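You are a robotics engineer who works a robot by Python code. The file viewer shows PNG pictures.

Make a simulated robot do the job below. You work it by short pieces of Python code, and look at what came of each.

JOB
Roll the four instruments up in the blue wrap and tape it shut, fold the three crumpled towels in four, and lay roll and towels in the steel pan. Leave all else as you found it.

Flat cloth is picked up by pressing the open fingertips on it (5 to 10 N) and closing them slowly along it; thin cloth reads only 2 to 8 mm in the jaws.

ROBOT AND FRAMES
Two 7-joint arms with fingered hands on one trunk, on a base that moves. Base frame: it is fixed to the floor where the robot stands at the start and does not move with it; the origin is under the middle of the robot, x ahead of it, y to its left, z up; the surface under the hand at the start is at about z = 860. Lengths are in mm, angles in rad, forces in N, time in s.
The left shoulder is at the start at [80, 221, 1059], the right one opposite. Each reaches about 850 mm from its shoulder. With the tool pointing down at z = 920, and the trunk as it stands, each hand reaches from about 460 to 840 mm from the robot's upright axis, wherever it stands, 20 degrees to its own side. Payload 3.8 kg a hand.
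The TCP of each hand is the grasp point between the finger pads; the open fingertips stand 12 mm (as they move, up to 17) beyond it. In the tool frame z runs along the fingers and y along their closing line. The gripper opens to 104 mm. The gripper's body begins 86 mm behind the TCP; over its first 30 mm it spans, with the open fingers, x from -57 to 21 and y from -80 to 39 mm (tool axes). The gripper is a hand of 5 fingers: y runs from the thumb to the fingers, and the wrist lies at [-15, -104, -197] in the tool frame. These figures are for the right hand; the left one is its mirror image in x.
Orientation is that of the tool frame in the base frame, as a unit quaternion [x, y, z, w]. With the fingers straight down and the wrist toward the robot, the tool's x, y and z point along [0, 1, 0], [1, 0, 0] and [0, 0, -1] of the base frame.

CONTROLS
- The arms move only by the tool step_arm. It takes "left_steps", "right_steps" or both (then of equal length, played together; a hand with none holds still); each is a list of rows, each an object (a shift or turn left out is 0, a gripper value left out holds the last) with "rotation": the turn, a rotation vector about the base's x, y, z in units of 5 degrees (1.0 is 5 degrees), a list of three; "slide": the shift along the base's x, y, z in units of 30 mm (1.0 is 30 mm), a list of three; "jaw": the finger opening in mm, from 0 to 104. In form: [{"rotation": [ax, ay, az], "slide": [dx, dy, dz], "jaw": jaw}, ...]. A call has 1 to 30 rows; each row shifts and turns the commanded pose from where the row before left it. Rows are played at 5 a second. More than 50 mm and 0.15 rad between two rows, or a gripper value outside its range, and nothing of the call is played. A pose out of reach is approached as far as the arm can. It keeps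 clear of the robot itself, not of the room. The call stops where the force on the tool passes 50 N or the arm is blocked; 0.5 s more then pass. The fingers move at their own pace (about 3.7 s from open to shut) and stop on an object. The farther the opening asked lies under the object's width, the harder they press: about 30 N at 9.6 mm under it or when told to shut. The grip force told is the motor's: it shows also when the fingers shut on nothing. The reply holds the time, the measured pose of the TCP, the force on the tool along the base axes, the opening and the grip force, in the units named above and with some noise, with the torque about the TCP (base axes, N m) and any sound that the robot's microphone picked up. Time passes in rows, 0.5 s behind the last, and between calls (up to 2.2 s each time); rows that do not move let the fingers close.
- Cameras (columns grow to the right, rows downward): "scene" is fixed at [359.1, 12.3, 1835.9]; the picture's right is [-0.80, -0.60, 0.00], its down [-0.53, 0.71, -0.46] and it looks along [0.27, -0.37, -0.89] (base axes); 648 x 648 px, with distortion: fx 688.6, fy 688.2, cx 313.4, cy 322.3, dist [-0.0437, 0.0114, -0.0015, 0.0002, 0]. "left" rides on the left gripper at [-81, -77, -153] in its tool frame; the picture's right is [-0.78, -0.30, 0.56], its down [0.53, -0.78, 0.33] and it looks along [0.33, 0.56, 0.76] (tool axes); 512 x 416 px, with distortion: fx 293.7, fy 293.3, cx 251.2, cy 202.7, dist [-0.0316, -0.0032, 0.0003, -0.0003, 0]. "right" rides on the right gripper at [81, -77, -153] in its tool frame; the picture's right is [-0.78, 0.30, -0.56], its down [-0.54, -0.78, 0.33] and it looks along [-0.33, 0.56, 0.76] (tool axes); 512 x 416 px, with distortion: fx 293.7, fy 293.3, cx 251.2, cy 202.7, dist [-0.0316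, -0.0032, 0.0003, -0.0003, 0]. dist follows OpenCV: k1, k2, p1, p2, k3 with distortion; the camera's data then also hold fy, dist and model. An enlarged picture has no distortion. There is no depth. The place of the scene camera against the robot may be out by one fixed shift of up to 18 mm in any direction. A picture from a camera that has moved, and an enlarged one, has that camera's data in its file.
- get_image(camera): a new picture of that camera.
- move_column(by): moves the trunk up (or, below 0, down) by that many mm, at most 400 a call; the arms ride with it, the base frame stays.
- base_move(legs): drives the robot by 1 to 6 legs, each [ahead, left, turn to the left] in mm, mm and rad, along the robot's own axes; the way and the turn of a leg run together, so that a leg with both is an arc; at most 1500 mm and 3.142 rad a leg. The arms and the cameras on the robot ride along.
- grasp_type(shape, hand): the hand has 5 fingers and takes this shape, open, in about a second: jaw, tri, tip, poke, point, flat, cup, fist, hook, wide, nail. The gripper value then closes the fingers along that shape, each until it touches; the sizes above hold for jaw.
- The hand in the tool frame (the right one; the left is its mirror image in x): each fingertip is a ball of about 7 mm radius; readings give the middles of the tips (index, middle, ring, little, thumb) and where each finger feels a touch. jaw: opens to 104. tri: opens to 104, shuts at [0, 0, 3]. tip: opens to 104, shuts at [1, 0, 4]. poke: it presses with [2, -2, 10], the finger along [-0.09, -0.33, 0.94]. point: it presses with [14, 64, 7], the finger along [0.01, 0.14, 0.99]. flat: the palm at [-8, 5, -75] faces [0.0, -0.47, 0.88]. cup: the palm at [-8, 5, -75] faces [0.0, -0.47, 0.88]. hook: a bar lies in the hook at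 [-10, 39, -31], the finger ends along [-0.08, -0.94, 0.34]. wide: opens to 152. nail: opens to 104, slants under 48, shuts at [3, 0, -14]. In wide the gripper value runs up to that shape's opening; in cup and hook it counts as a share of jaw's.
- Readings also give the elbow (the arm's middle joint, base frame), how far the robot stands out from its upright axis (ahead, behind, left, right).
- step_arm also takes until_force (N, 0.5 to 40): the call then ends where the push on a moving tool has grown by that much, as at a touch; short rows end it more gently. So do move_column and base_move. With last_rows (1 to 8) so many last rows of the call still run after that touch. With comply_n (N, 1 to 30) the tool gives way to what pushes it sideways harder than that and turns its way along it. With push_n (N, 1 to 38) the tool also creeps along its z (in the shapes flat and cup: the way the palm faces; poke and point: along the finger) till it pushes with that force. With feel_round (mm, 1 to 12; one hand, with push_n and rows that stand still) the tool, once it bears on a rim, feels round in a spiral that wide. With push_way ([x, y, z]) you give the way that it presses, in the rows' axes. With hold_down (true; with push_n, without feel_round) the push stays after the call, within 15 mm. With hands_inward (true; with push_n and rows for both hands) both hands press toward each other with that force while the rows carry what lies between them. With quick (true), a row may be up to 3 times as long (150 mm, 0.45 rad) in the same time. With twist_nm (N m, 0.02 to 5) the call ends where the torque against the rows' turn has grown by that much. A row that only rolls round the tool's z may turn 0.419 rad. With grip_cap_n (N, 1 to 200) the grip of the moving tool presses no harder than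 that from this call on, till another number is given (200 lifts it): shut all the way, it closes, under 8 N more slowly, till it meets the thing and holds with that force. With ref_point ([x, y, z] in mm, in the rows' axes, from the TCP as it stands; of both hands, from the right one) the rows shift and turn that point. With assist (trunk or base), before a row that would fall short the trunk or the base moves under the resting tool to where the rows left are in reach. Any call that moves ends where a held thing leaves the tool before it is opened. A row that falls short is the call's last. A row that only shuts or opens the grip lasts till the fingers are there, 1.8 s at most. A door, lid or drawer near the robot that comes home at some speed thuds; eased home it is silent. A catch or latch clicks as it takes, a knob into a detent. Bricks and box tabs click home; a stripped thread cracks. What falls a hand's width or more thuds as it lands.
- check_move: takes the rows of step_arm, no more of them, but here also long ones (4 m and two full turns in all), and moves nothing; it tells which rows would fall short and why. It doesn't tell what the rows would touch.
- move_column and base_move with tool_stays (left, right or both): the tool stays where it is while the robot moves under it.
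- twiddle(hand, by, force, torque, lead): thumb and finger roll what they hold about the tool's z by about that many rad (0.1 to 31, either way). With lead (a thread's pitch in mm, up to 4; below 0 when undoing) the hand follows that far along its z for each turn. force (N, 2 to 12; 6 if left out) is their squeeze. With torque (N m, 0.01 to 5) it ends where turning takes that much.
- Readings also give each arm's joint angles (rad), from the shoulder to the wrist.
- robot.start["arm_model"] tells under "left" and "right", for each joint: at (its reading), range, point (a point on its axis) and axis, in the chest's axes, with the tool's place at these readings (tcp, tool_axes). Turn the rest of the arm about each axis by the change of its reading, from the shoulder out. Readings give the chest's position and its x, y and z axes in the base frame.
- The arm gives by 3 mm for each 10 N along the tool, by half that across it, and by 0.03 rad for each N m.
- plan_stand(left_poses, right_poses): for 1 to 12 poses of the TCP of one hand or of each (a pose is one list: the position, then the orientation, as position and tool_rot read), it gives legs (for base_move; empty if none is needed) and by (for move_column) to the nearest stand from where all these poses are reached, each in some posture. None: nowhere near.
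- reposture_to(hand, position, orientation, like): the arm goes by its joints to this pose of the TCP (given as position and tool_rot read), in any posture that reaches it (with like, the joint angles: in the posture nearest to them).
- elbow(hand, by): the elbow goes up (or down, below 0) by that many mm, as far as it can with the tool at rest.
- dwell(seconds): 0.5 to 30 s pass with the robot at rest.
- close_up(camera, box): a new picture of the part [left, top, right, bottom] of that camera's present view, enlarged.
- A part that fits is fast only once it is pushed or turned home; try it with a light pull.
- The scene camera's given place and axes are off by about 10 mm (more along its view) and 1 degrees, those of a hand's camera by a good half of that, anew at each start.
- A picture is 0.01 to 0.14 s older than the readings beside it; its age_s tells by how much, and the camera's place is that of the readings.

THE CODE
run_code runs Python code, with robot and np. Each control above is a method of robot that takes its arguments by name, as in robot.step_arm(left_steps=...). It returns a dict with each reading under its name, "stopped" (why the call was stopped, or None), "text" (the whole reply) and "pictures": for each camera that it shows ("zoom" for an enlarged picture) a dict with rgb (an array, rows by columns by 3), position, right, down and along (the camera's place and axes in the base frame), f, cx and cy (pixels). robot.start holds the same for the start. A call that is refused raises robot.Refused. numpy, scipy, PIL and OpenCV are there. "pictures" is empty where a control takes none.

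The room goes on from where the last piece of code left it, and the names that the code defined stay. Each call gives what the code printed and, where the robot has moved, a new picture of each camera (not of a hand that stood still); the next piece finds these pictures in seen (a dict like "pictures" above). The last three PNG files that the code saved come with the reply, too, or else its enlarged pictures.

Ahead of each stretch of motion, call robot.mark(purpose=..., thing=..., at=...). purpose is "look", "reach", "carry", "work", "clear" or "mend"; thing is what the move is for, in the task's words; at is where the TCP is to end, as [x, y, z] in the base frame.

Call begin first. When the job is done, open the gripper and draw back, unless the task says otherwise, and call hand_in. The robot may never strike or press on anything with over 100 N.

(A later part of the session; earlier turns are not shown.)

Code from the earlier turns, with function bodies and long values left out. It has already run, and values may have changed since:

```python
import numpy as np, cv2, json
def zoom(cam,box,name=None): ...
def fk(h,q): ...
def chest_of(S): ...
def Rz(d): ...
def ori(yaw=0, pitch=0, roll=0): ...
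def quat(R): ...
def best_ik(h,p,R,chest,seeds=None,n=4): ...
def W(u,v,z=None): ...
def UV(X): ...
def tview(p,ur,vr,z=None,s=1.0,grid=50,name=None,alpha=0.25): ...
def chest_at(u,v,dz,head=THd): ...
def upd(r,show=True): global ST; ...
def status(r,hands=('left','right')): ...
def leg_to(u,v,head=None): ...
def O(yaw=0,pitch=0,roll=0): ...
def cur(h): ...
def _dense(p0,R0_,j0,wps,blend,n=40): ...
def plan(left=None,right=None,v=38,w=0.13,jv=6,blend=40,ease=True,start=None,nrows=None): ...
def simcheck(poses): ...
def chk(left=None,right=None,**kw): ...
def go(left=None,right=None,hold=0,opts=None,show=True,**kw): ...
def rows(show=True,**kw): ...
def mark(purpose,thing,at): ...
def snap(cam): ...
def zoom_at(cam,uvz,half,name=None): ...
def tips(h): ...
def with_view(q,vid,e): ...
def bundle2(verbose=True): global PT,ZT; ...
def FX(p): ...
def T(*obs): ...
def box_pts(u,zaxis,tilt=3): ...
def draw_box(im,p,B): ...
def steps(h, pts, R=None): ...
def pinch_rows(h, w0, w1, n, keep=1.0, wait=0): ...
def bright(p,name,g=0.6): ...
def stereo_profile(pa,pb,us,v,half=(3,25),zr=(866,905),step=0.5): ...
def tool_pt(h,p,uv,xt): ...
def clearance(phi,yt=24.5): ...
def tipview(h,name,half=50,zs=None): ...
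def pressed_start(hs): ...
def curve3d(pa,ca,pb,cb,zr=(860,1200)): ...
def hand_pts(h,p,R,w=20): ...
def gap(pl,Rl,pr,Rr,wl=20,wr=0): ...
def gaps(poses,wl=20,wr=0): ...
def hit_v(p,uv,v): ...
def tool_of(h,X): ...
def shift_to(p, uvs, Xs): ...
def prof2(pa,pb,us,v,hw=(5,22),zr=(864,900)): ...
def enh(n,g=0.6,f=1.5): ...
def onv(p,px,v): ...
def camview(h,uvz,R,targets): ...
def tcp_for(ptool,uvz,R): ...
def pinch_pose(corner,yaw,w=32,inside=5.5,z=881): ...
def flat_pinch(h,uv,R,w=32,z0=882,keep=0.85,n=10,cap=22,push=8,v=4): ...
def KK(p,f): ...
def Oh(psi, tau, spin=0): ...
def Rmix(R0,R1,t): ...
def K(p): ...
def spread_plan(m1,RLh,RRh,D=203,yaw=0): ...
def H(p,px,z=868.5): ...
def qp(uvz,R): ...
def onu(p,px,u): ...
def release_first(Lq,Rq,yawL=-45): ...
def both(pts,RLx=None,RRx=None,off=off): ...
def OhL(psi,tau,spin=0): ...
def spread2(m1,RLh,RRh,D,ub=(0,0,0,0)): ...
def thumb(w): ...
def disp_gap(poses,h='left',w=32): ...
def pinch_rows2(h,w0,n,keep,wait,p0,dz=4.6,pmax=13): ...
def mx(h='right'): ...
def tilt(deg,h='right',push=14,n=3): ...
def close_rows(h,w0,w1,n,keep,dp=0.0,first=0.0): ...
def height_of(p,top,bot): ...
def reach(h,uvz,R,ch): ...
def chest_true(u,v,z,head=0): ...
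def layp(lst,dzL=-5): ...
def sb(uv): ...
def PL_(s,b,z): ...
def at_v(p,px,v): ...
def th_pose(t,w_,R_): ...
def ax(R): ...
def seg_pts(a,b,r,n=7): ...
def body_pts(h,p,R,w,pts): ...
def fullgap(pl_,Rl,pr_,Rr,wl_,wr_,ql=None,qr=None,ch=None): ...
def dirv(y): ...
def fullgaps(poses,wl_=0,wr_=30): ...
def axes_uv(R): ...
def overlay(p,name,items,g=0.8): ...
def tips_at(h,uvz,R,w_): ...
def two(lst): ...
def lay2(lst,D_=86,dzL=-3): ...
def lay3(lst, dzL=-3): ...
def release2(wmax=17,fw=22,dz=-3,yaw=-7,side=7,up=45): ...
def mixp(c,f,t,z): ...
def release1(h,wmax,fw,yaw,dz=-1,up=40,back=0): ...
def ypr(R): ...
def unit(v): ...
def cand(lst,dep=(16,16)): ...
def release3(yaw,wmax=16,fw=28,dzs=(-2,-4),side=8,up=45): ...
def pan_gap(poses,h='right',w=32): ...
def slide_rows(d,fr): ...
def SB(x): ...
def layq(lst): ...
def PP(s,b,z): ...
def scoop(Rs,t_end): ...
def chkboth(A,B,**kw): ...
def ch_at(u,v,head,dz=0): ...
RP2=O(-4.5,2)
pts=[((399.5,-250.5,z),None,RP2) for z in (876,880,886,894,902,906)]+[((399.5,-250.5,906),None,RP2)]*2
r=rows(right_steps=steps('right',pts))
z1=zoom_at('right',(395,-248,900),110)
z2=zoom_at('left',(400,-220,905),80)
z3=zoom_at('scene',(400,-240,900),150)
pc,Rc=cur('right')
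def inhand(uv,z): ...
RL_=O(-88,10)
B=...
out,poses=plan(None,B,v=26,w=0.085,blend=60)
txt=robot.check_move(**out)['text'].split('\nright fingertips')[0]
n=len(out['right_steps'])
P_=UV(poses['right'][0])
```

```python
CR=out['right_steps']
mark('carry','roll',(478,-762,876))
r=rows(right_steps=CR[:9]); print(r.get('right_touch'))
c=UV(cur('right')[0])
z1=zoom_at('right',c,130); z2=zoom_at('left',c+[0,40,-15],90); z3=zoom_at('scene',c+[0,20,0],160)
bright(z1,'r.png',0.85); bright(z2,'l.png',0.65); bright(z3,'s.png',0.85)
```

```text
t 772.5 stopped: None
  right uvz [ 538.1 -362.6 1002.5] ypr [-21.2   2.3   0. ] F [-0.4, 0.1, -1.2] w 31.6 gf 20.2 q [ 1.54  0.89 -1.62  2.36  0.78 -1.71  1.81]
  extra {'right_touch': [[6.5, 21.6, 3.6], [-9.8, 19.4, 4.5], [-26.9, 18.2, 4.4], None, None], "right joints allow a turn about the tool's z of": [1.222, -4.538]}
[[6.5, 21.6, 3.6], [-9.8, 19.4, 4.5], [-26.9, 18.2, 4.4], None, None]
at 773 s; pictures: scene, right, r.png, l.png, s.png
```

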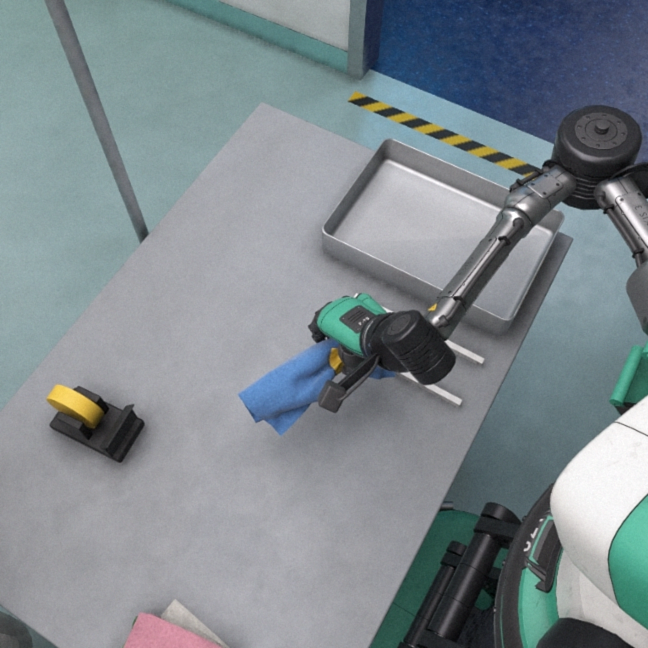

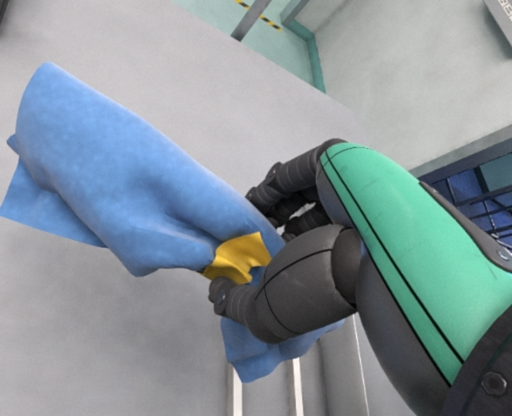

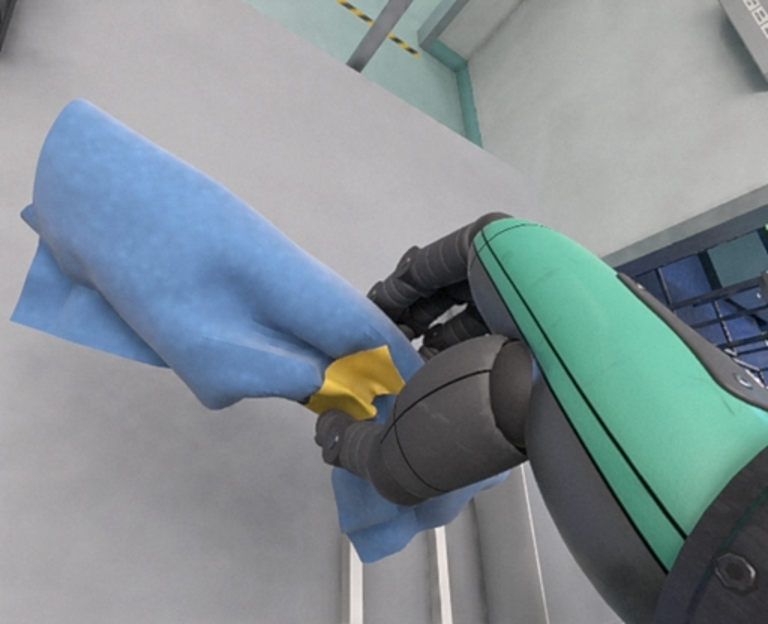

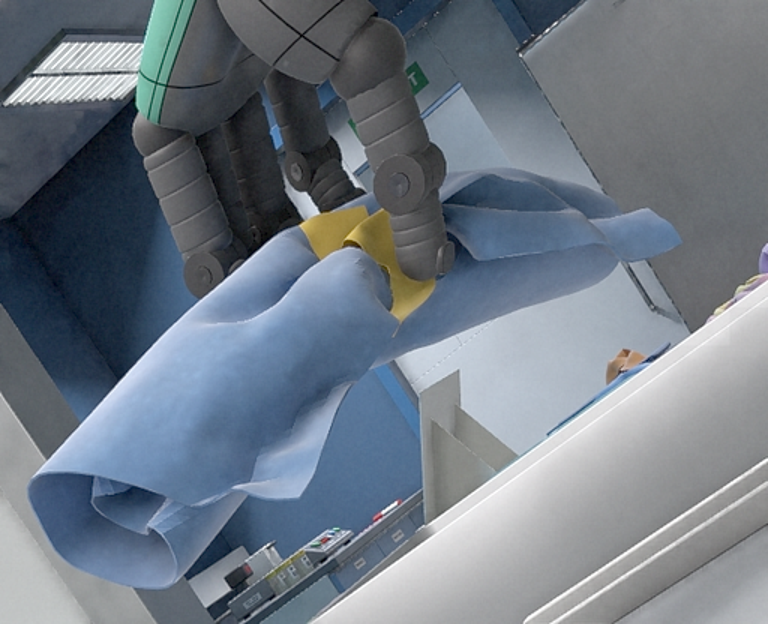

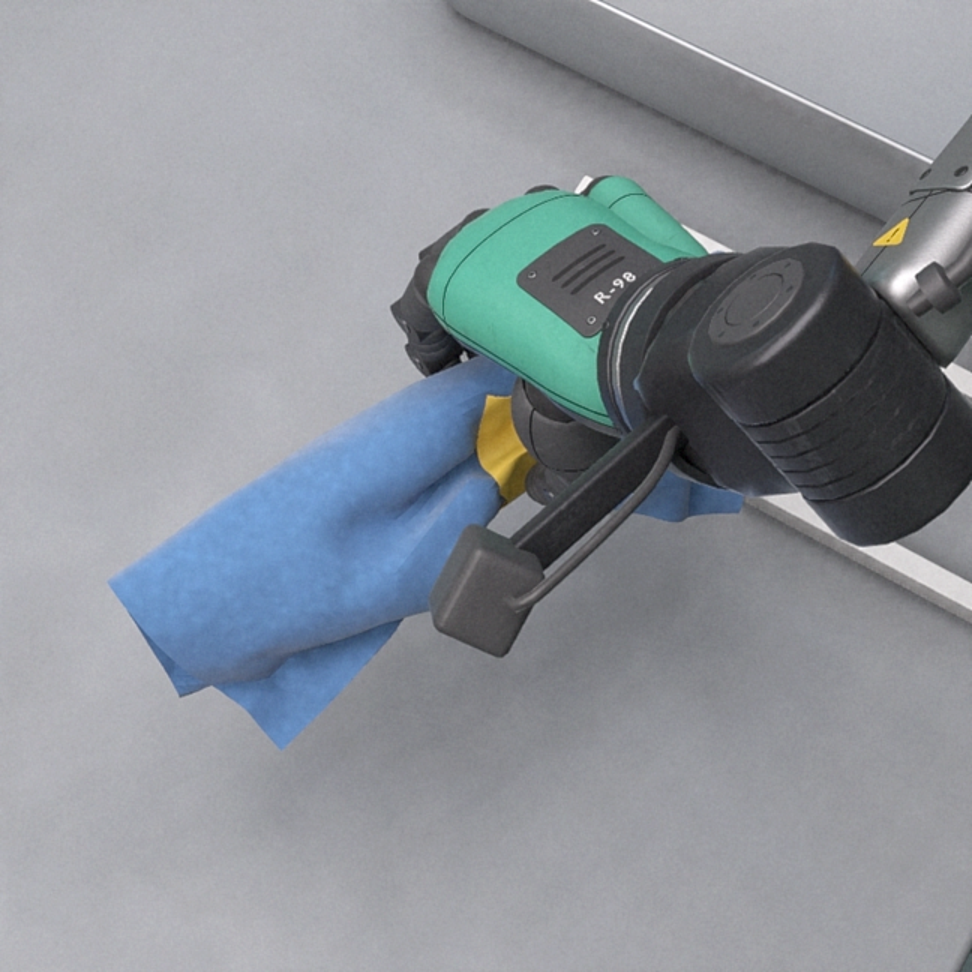

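```python
tp=tips('right')[4]
z2=zoom_at('left',tp+[5,5,-5],38); bright(z2,'l.png',0.6)
z1=zoom_at('right',tp+[10,8,0],40); bright(z1,'r.png',0.8)
print(tp,UV(z2['position']))
```

```text
[ 518.9 -353.8  998.8] [369.93063101 350.58758997 944.        ]
at 773 s; pictures: l.png, r.png
```

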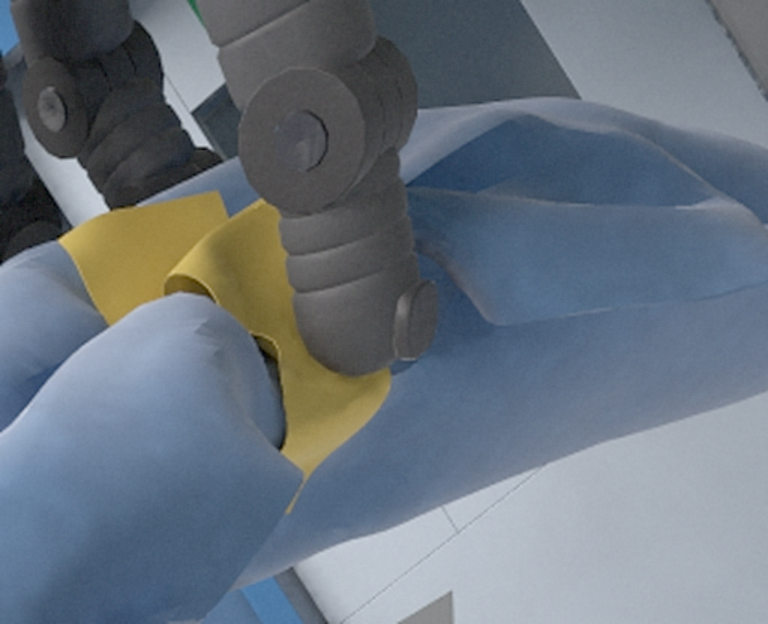

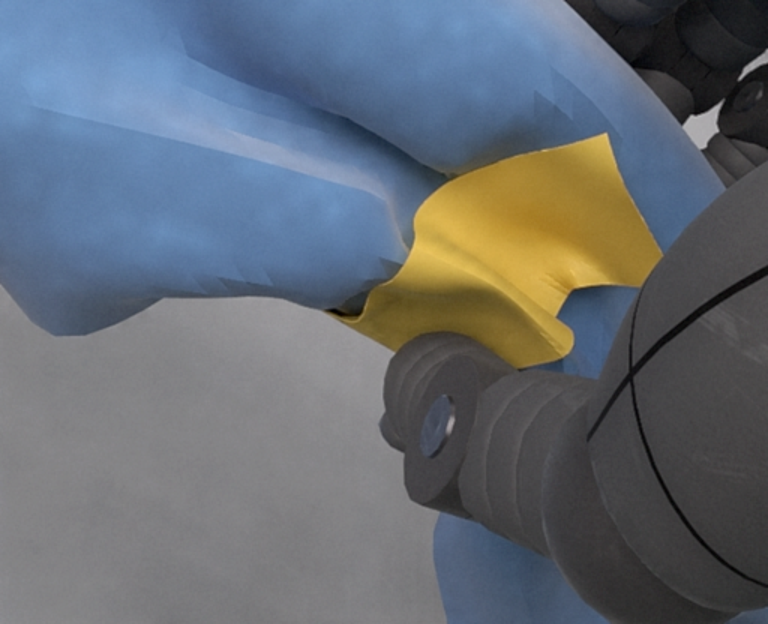

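```python
r=rows(right_steps=CR[9:]); print(r.get('right_touch'))
c=UV(cur('right')[0])
pr=snap('right'); z2=zoom_at('left',c+[10,0,-15],130); z3=zoom('scene',[310,80,590,360])
bright(pr,'r.png',0.85); bright(z2,'l.png',0.65); bright(z3,'s.png',0.9)
```

```text
t 777.2 stopped: None
  right uvz [ 489.1 -743.9 1014.8] ypr [-85.7   6.2   0.4] F [0.0, 0.4, -1.2] w 31.6 gf 20.0 q [ 1.46  1.67 -1.51  2.15  0.83 -1.76  1.95]
  extra {'right_touch': [[5.3, 22.1, 3.9], [-10.2, 19.9, 3.6], [-26.5, 17.4, 5.2], None, None], "right joints allow a turn about the tool's z of": [0.524, -4.538]}
[[5.3, 22.1, 3.9], [-10.2, 19.9, 3.6], [-26.5, 17.4, 5.2], None, None]
at 777 s; pictures: scene, right, r.png, l.png, s.png
```

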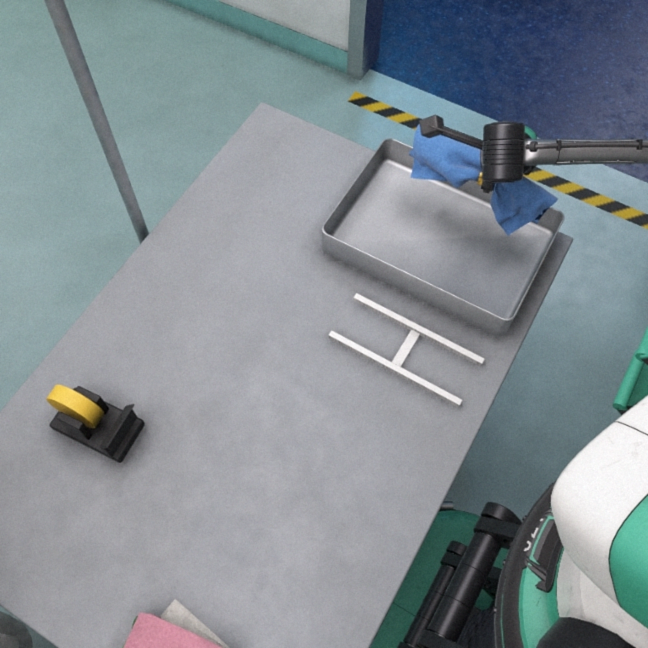

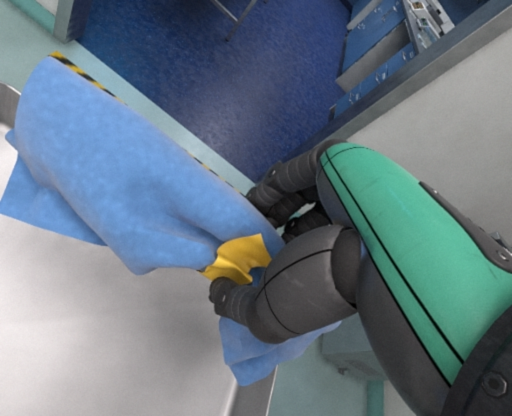

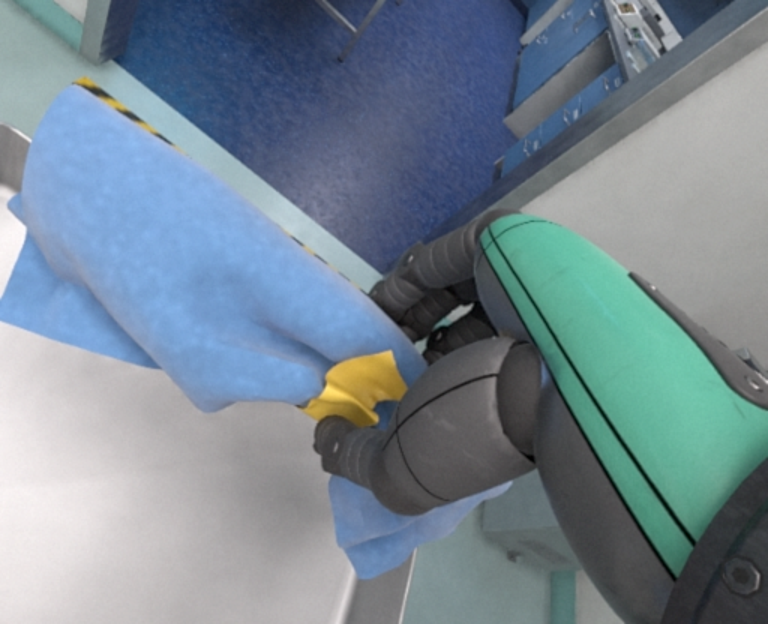

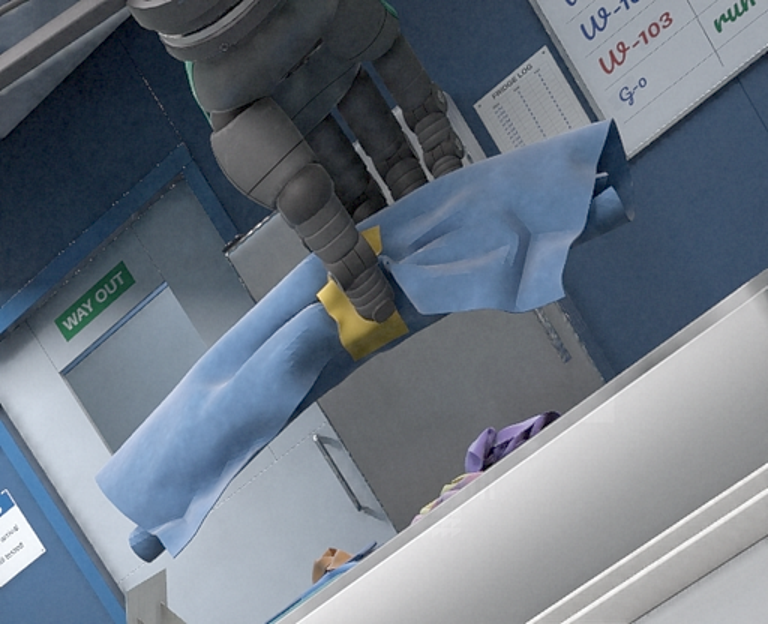

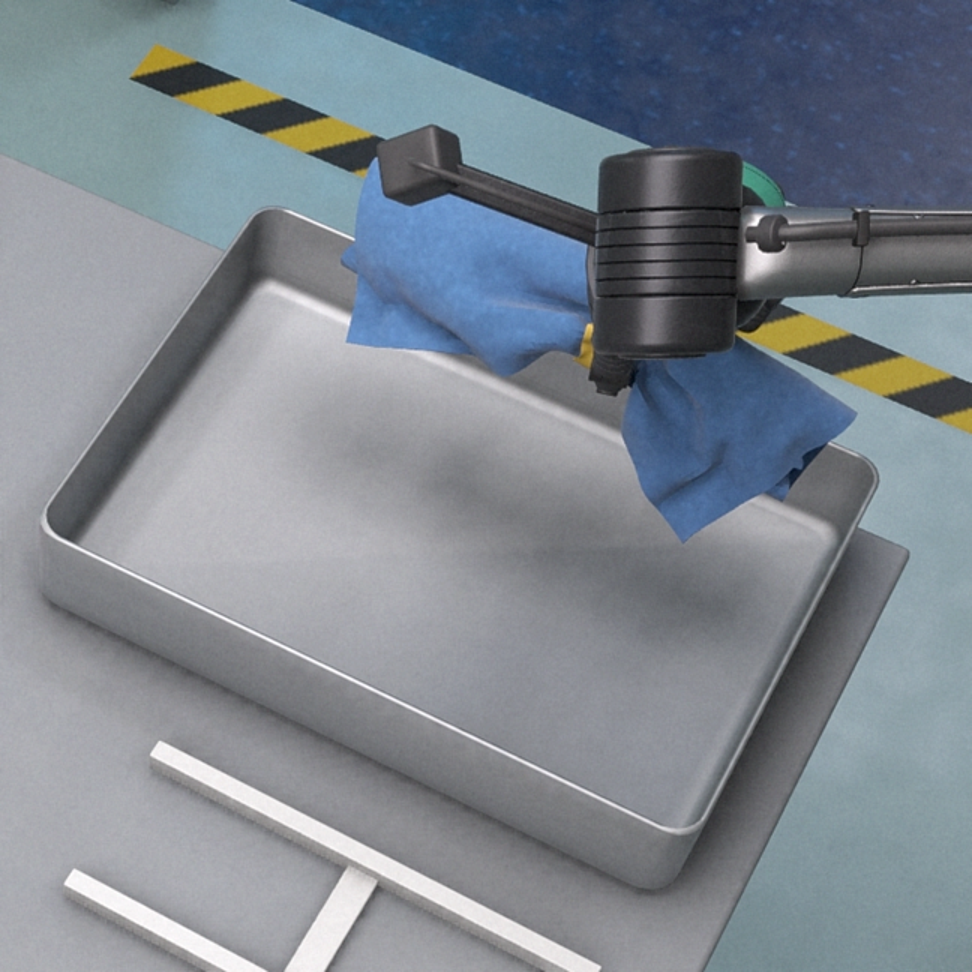

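```python
pc,Rc=cur('right')
def ih(x): return ((W(*x)-pc)@Rc).round()
for nm,obs in [('near flap',[(z3,K((683,541))),(pr,K((365,578))),(z2,K((562,297)))]),('far flap',[(z3,K((347,343))),(pr,K((0,322))),(z2,K((175,558)))]),('near top',[(z3,K((857,414))),(z2,K((612,119)))]),('near low',[(z3,K((783,499))),(z2,K((632,218)))]),('near flap root',[(z3,K((622,432))),(pr,K((331,480))),(z2,K((420,314)))]),('far inner',[(z3,K((341,262))),(pr,K((7,203))),(z2,K((145,562)))])]:
    x=T(*obs); print(nm,x,ih(x[0]))
print('near rim (right cam)',[H(pr,K(p),926) for p in [(415,555),(400,620)]],'floor',[H(pr,K(p),868) for p in [(350,580),(340,620)]])
print('corner rim',H(pr,K((5,127)),926),H(pr,K((28,137)),926))
z4=zoom_at('left',(385,-750,1005),45); bright(z4,'l.png',0.65)
z5=zoom_at('scene',(390,-745,1005),60); bright(z5,'s.png',0.7)
```

```text
near flap (array([ 429.6, -695.7,  959.3]), array([2.8, 5.2, 7.5])) [-56. -58.  49.]
far flap (array([ 609.7, -709. ,  970.4]), array([4.1, 2.3, 4.6])) [123. -30.  42.]
near top (array([ 390.1, -767.4, 1002. ]), array([4.2, 4.2])) [-101.   14.   14.]
near low (array([ 401.2, -738.9,  964. ]), array([3.6, 3.6])) [-88. -17.  49.]
near flap root (array([ 476.2, -715.2,  988.5]), array([3.5, 3.1, 6.5])) [-11. -32.  23.]
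far inner (array([ 633.3, -744.2,  979.3]), array([4.8, 3.4, 1.7])) [143.   7.  38.]
near rim (right cam) [array([ 372. , -726.3]), array([ 371.6, -691.8])] floor [array([ 374.6, -709.3]), array([ 372.7, -686.1])]
corner rim [ 692.6 -803.6] [ 682.4 -807.1]
at 780 s; pictures: l.png, s.png
```

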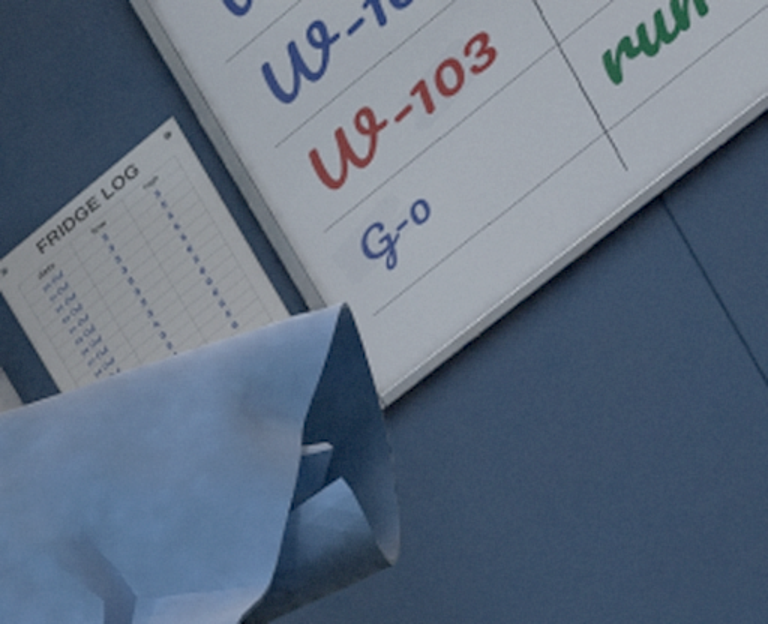

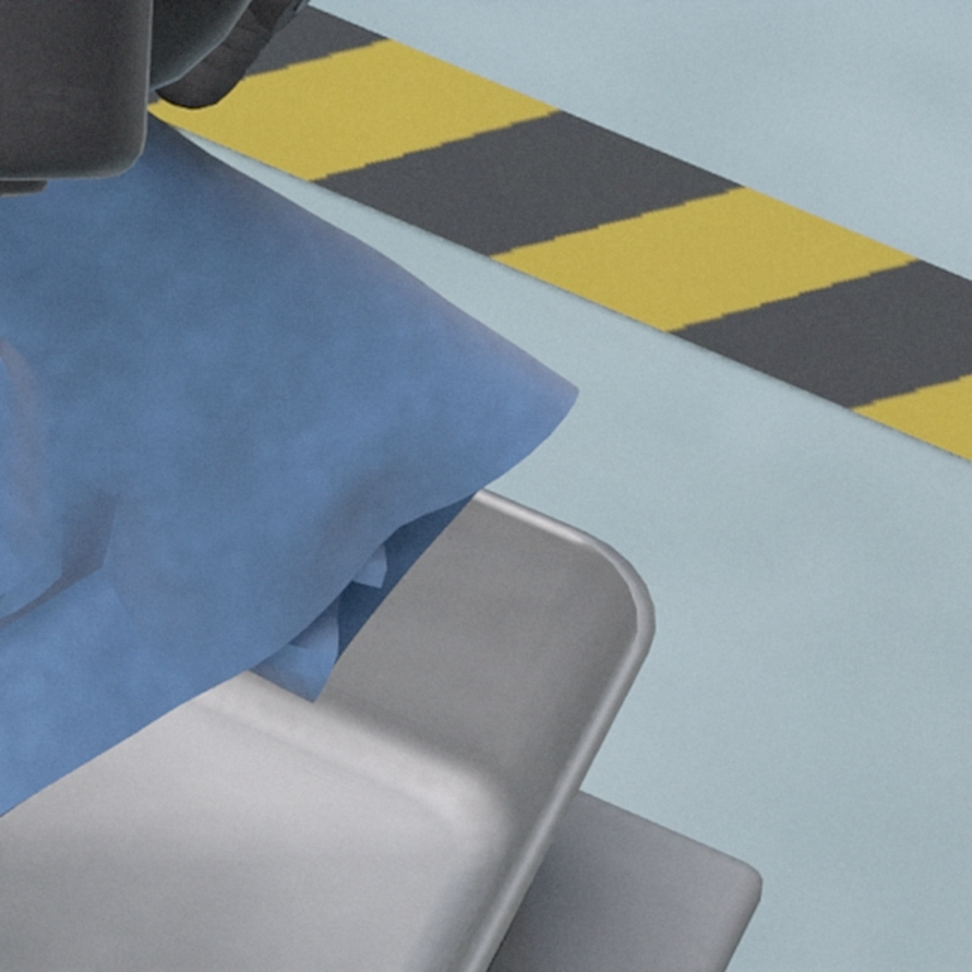

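```python
def wall_gap(h,uvz,R,w_,box=(372,692,-807,-578),rim=928):
    A,ra=hand_pts(h,W(*uvz),R,w_); A=UV(A); out=[]
    for d in (A[:,0]-box[0],box[1]-A[:,0],A[:,1]-box[2],box[3]-A[:,1]):
        dz=np.maximum(0,A[:,2]-rim); out.append(int(round((np.hypot(d,dz)-ra).min())))
    return out
for pt in (10,16,22):
    for v_ in (-752,-760):
        print(pt,v_,wall_gap('right',(490,v_,880),O(-88,pt),32),wall_gap('right',(490,v_+6,880),O(-88,pt),56))
print(tips('right'),UV(cur('right')[0]))
```

```text
10 -752 [67, 128, 5, 77] [67, 128, 5, 74]
10 -760 [67, 128, -3, 83] [67, 128, -3, 79]
16 -752 [66, 121, 9, 60] [66, 121, 9, 57]
16 -760 [66, 121, 1, 64] [66, 121, 1, 61]
22 -752 [65, 114, 13, 43] [65, 114, 13, 39]
22 -760 [65, 114, 5, 44] [65, 114, 5, 44]
[[ 496.8 -770.6 1014.1]
 [ 480.1 -770.4 1013.6]
 [ 464.6 -766.4 1016.7]
 [ 447.8 -766.1 1029.1]
 [ 489.6 -722.5 1009.2]] [ 489.13757158 -743.88029687 1014.8       ]
at 780 s; pictures: none, as the robot has not moved
```

```python
RL_=O(-88,20)
B=[((490,-750,965),O(-87,16),None),((490,-752,925),RL_,None),((490,-752,903),RL_,None)]
out,poses=plan(None,B,v=16,w=0.07,blend=20)
txt=robot.check_move(**out)['text'].split('\nright fingertips')[0]; print(txt[:200])
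if 'every row' in txt:
    r=rows(**out)
    if not r['stopped'] and abs(r['right_force'][1])<4 if 'right_force' in r else True:
        r=rows(right_steps=[{'slide':[0,0,-4/30]}]*6,until_force=4)
    print(r.get('right_touch'))
    pr=snap('right'); z3=zoom('scene',[310,80,590,360])
    bright(pr,'r.png',0.85); bright(z3,'s.png',0.9)
```

```text
every row is in reach
t 784.4 stopped: None
  right uvz [ 490.4 -752.6  902.8] ypr [-88.1  19.8  -0.2] F [0.0, 0.8, -1.0] w 30.4 gf 20.2 q [ 1.34  1.45 -1.82  2.01  0.51 -1.75  2.3 ]
  extra {'right_touch': [[6.1, 22.4, 3.6], [-11.0, 19.9, 3.8], [-27.3, 18.9, 5.8], None, None], "right joints allow a turn about the tool's z of": [0.873, -1.745]}
t 786.3 stopped: stopped in row 6 (right hand): the force on the tool changed by as much as was asked; the commanded pose now lies on the row's line, as far along as the tool got
  right uvz [ 490.7 -751.9  883.6] ypr [-88.   19.6  -0.3] F [-0.3, 0.8, 0.7] w 30.4 gf 19.5 q [ 1.3   1.41 -1.83  1.97  0.51 -1.73  2.33]
  extra {'right_touch': [[5.6, 21.6, 3.9], [-10.7, 19.8, 4.2], [-27.0, 18.6, 6.0], None, [2.2, -17.4, 4.8]], "right joints allow a turn about the tool's z of": [0.873, -1.745], 'stopped in row 6 (right hand)': "the force on the tool changed by as much as was asked; the commanded pose now lies on the row's line, as far along as the tool got"}
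[[5.6, 21.6, 3.9], [-10.7, 19.8, 4.2], [-27.0, 18.6, 6.0], None, [2.2, -17.4, 4.8]]
at 786 s; pictures: scene, right, r.png, s.png
```

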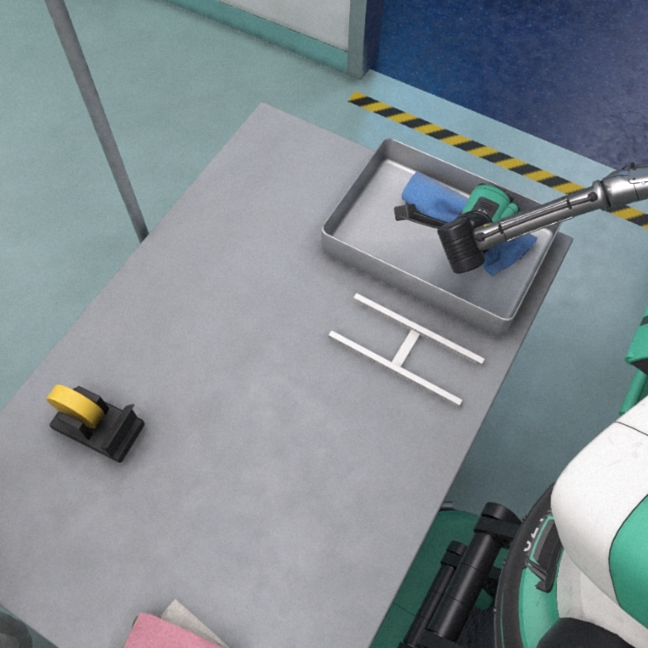

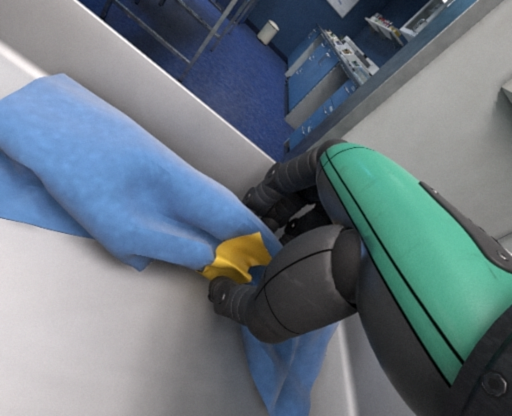

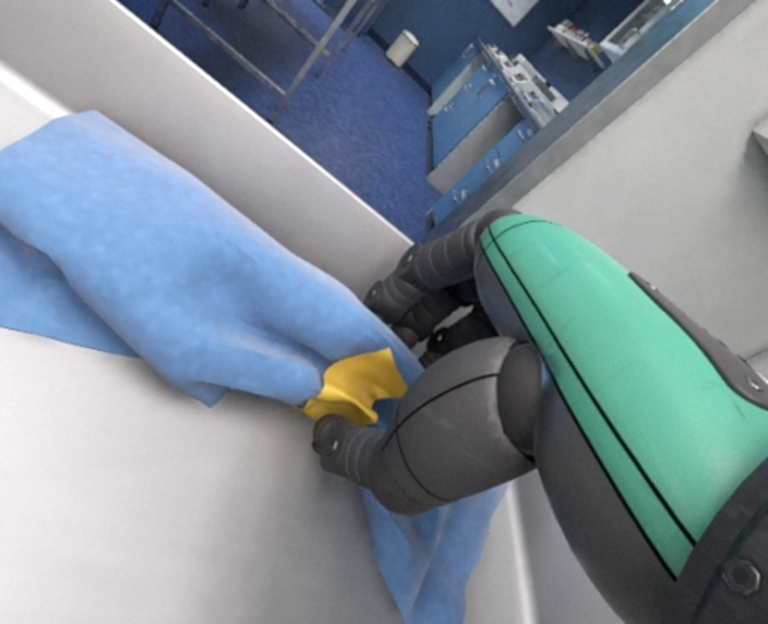

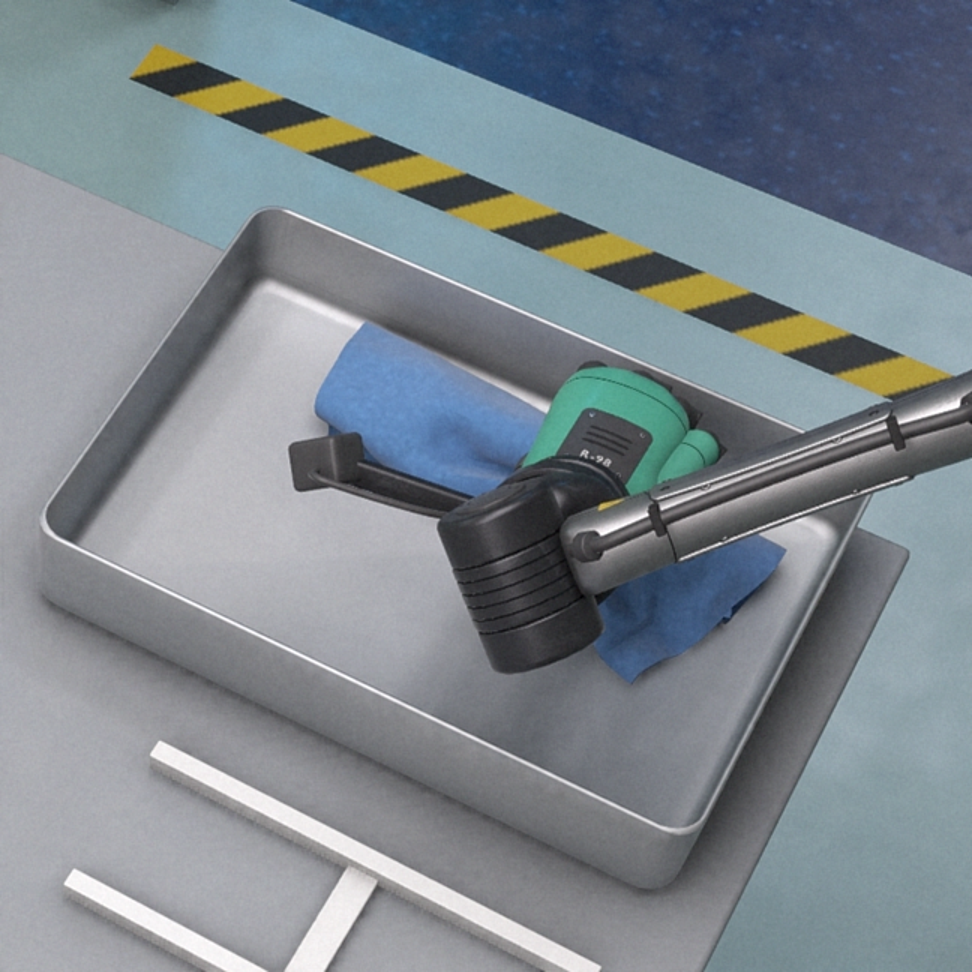

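```python
p0=UV(cur('right')[0])
pts=[]
for w_ in (34,39,44.5,50,55.5,61):
    d=w_-30.4; pts.append((p0+[0,0.27*d,0.17*d+0.5],w_,RL_))
e=pts[-1][0]
for dz,dv in [(4,0),(12,-1),(24,-3),(42,-5),(62,-4),(80,0)]: pts.append((e+[0,dv,dz],None,RL_))
print([wall_gap('right',p,RL_,w_ or 61)[2] for p,w_,_ in pts])
mark('clear','roll',pts[-1][0])
r=rows(right_steps=steps('right',pts)); print(r.get('right_touch'))
pr=snap('right'); z3=zoom('scene',[310,80,590,360]); z1=zoom_at('right',(495,-745,880),60)
bright(pr,'r.png',0.85); bright(z3,'s.png',0.9); bright(z1,'t.png',0.85)
```

```text
[13, 13, 13, 14, 13, 12, 12, 11, 12, 15, 31, 48]
t 789.3 stopped: None
  right uvz [ 490.3 -744.   969.4] ypr [-88.1  20.2  -0.1] F [0.0, 0.9, -0.2] w 61.2 gf 0.1 q [ 1.4   1.52 -1.69  2.13  0.56 -1.88  2.17]
  extra {"right joints allow a turn about the tool's z of": [0.873, -5.061]}
None
at 789 s; pictures: scene, right, r.png, s.png, t.png
```

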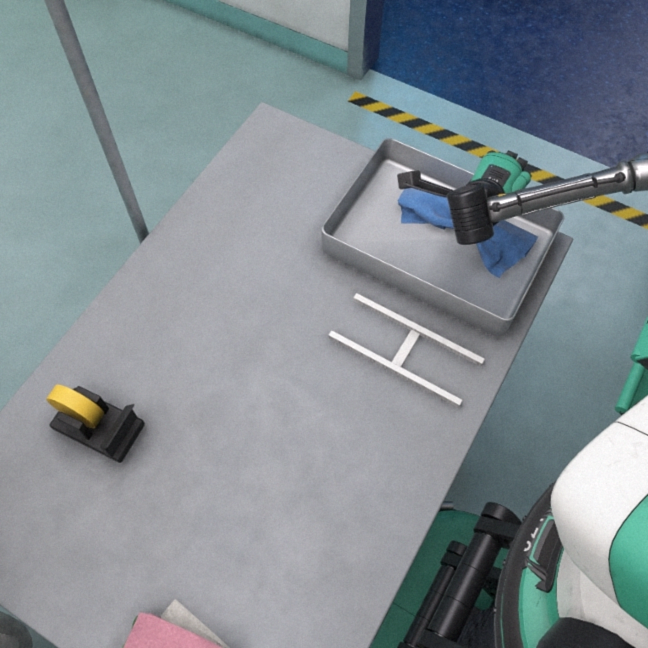

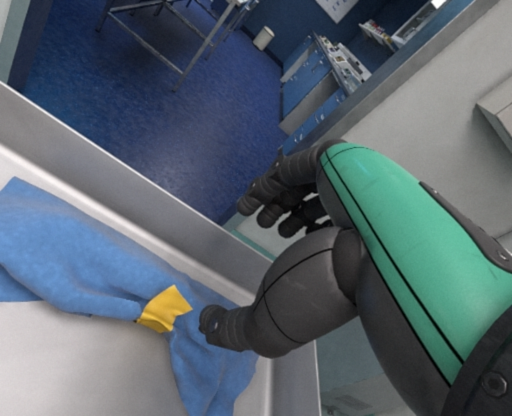

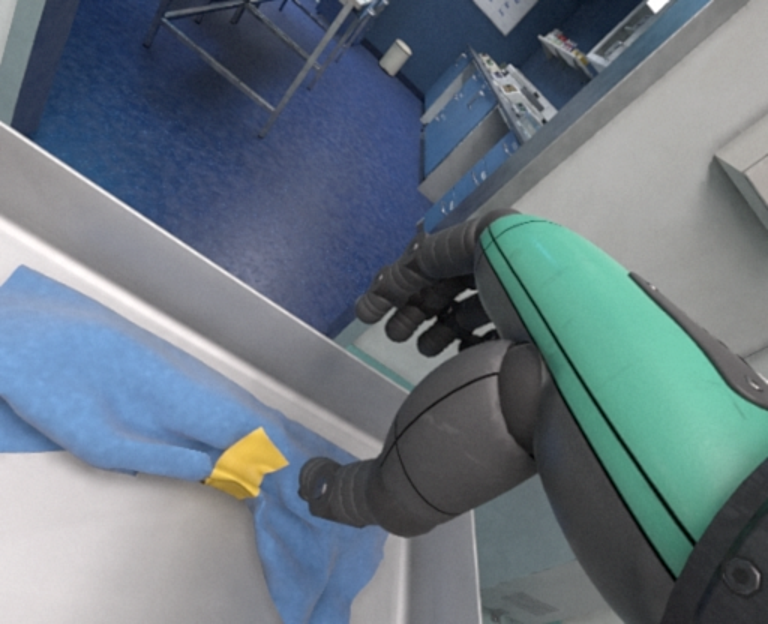

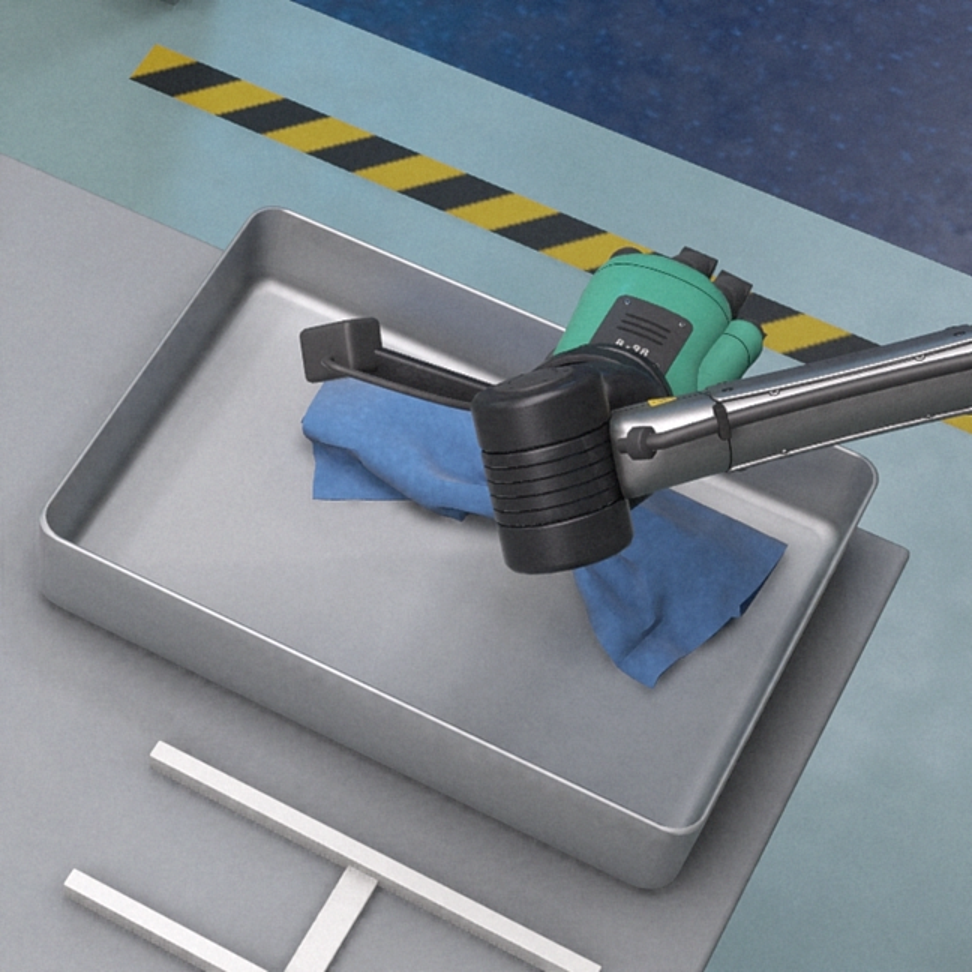

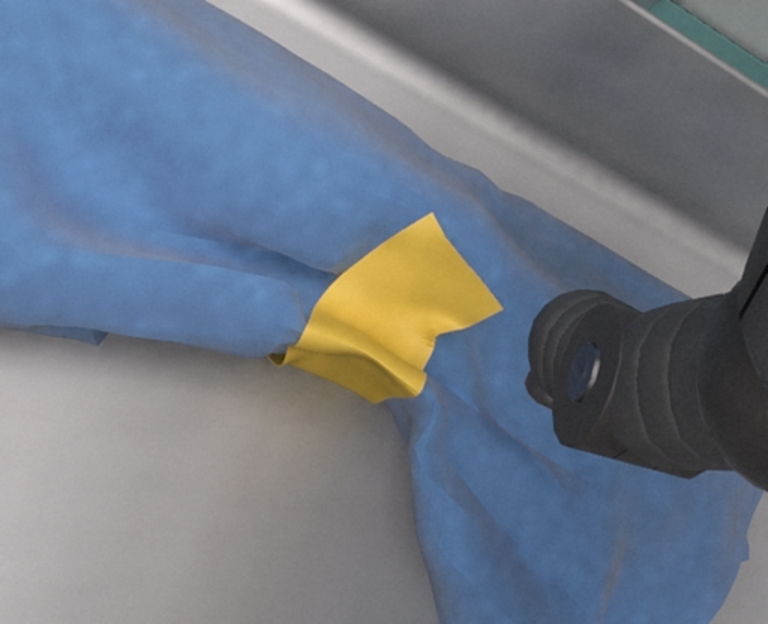

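```python
tview(z3,(350,710),(-830,-560),z=872,s=2.5,grid=20,name='a.png',alpha=0.18)
tview(pr,(350,710),(-830,-560),z=872,s=2.5,grid=20,name='b.png',alpha=0.18)
```

```text
at 789 s; pictures: a.png, b.png
```

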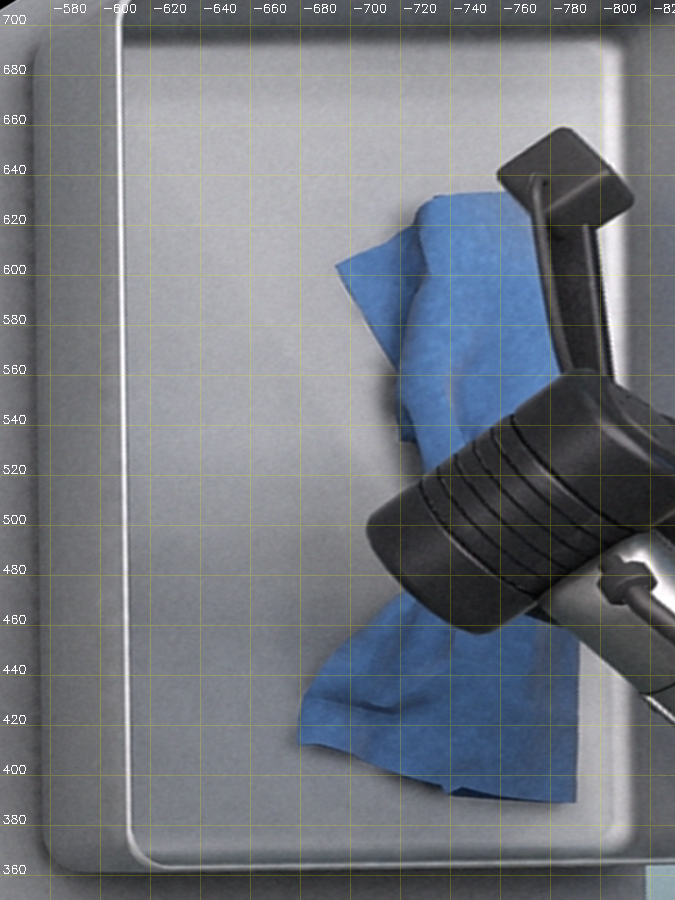

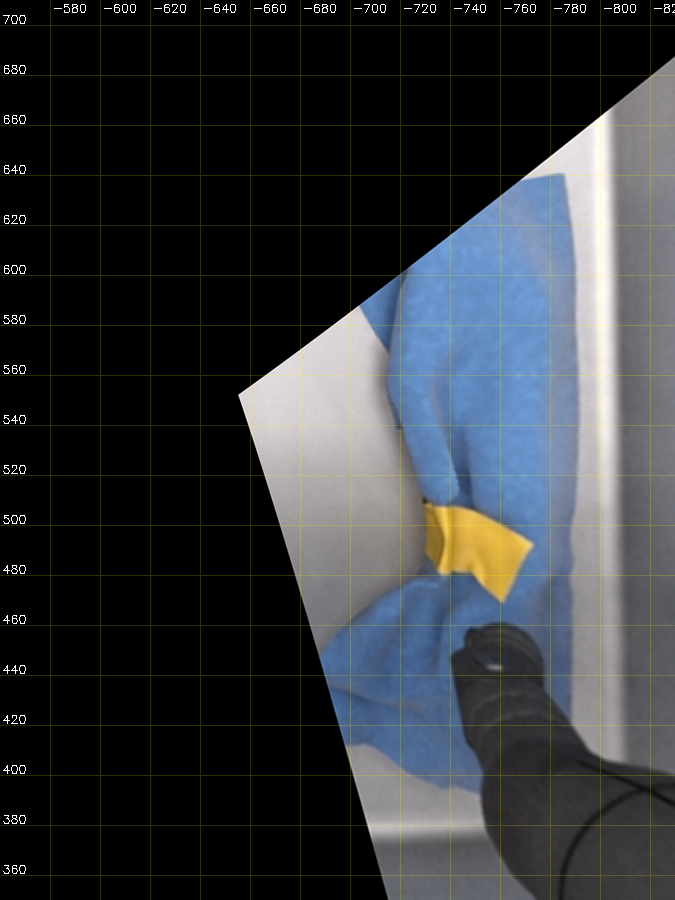

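```python
zk=zoom_at('left',(505,148,885),60); bright(zk,'k.png',0.6)
zk2=zoom_at('left',(520,145,868),35); bright(zk2,'k2.png',0.45)
print(UV(zk['position']))
```

```text
[369.93925965 350.68721701 943.9       ]
at 789 s; pictures: k.png, k2.png
```

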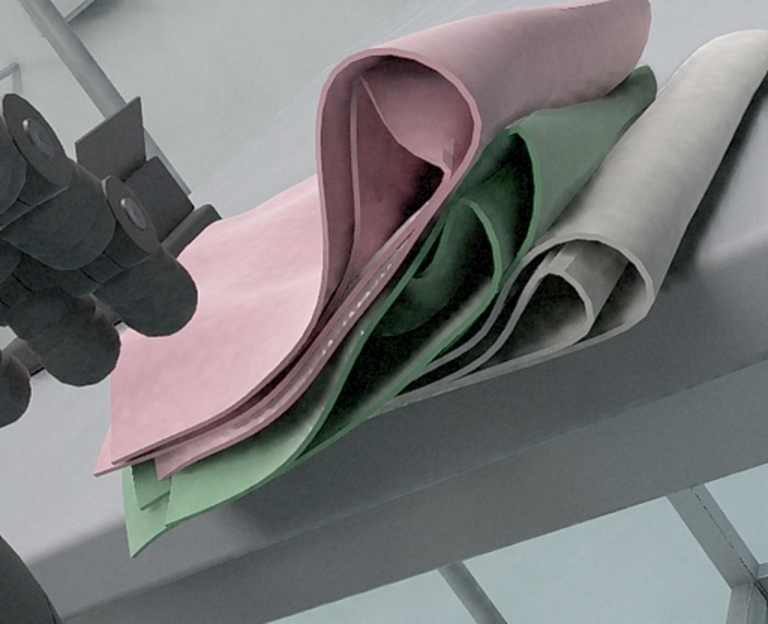

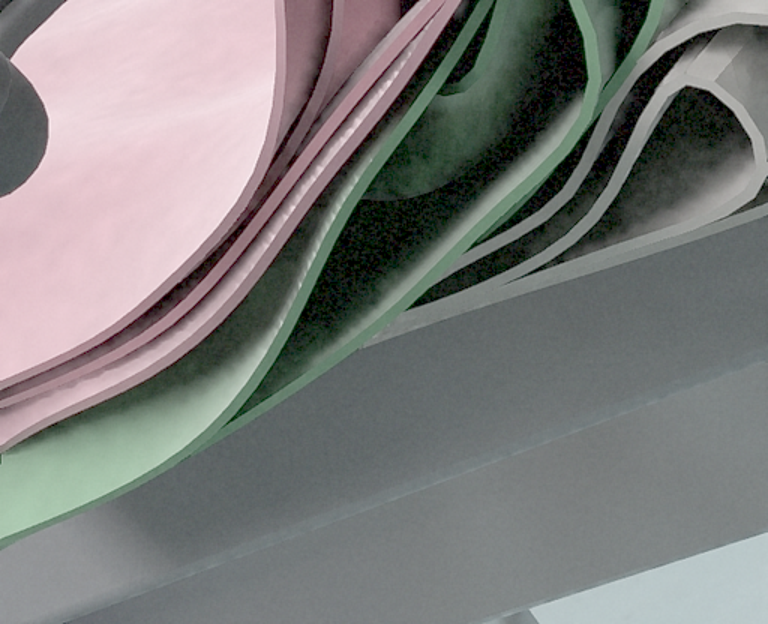

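```python
for z in (863,866):
    print(z,'white bottom',[H(zk,K(p),z) for p in [(640,322),(580,347),(500,372),(440,392),(385,408)]],'table edge',[H(zk,K(p),z) for p in [(760,238),(700,262),(30,555),(100,528)]])
for v_ in (144,150):
    print(v_,'white top',[onv(zk,K(p),v_) for p in [(585,237),(530,262),(490,320),(430,368)]])
for v_ in (152,160):
    print(v_,'green low',[onv(zk,K(p),v_) for p in [(530,245),(470,325),(390,400),(300,462),(170,527)]],'green up',[onv(zk,K(p),v_) for p in [(520,128),(440,220),(370,335),(320,430)]])
    print(v_,'pink low',[onv(zk,K(p),v_) for p in [(470,160),(400,270),(310,390),(165,478)]],'pink up',[onv(zk,K(p),v_) for p in [(400,50),(325,100),(322,270),(290,350),(115,462)]])
# older views of the same stack, from above
print([k for k in ('pla','pra','za','zra') if k in globals()])
```

```text
863 white bottom [array([461.7, 150. ]), array([474. , 149.8]), array([493. , 145.7]), array([508.8, 142.8]), array([525.2, 138.8])] table edge [array([441.2, 136.5]), array([452.6, 135.4]), array([660.5, 132.5]), array([626. , 135.4])]
866 white bottom [array([458.3, 157.2]), array([470.1, 157. ]), array([488.5, 153.1]), array([503.7, 150.4]), array([519.5, 146.4])] table edge [array([438.5, 144.3]), array([449.5, 143.2]), array([649.9, 140.4]), array([616.7, 143.2])]
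144 white top [array([463.6, 144. , 879.3]), array([475.2, 144. , 879.6]), array([489. , 144. , 872.8]), array([506.5, 144. , 869. ])]
150 white top [array([460.9, 150. , 881.3]), array([472. , 150. , 881.6]), array([485.5, 150. , 874.9]), array([502.4, 150. , 871.2])]
152 green low [array([469.1, 152. , 885. ]), array([488.4, 152. , 876.4]), array([513.2, 152. , 869.3]), array([541.8, 152. , 864.7]), array([586.3, 152. , 862.6])] green up [array([458.1, 152. , 903.9]), array([480.5, 152. , 896.6]), array([507.7, 152. , 883.1]), array([532.1, 152. , 869.5])]
152 pink low [array([468.9, 152. , 903.4]), array([493.5, 152. , 891.9]), array([527.8, 152. , 878.3]), array([577.3, 152. , 874.1])] pink up [array([467.6, 152. , 925.9]), array([485. , 152. , 925.9]), array([507.6, 152. , 899. ]), array([525.6, 152. , 887.7]), array([587.1, 152. , 882.8])]
160 green low [array([465. , 160. , 887.4]), array([483.5, 160. , 879.2]), array([507.4, 160. , 872.4]), array([534.8, 160. , 868. ]), array([577.5, 160. , 865.9])] green up [array([454.5, 160. , 905.6]), array([476. , 160. , 898.6]), array([502.1, 160. , 885.7]), array([525.5, 160. , 872.6])]
160 pink low [array([464.9, 160. , 905.1]), array([488.4, 160. , 894.1]), array([521.4, 160. , 881. ]), array([568.9, 160. , 877. ])] pink up [array([463.6, 160. , 926.7]), array([480.3, 160. , 926.7]), array([502. , 160. , 900.9]), array([519.3, 160. , 890.1]), array([578.3, 160. , 885.3])]
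['pla', 'pra', 'za', 'zra']
at 789 s; pictures: none, as the robot has not moved
```

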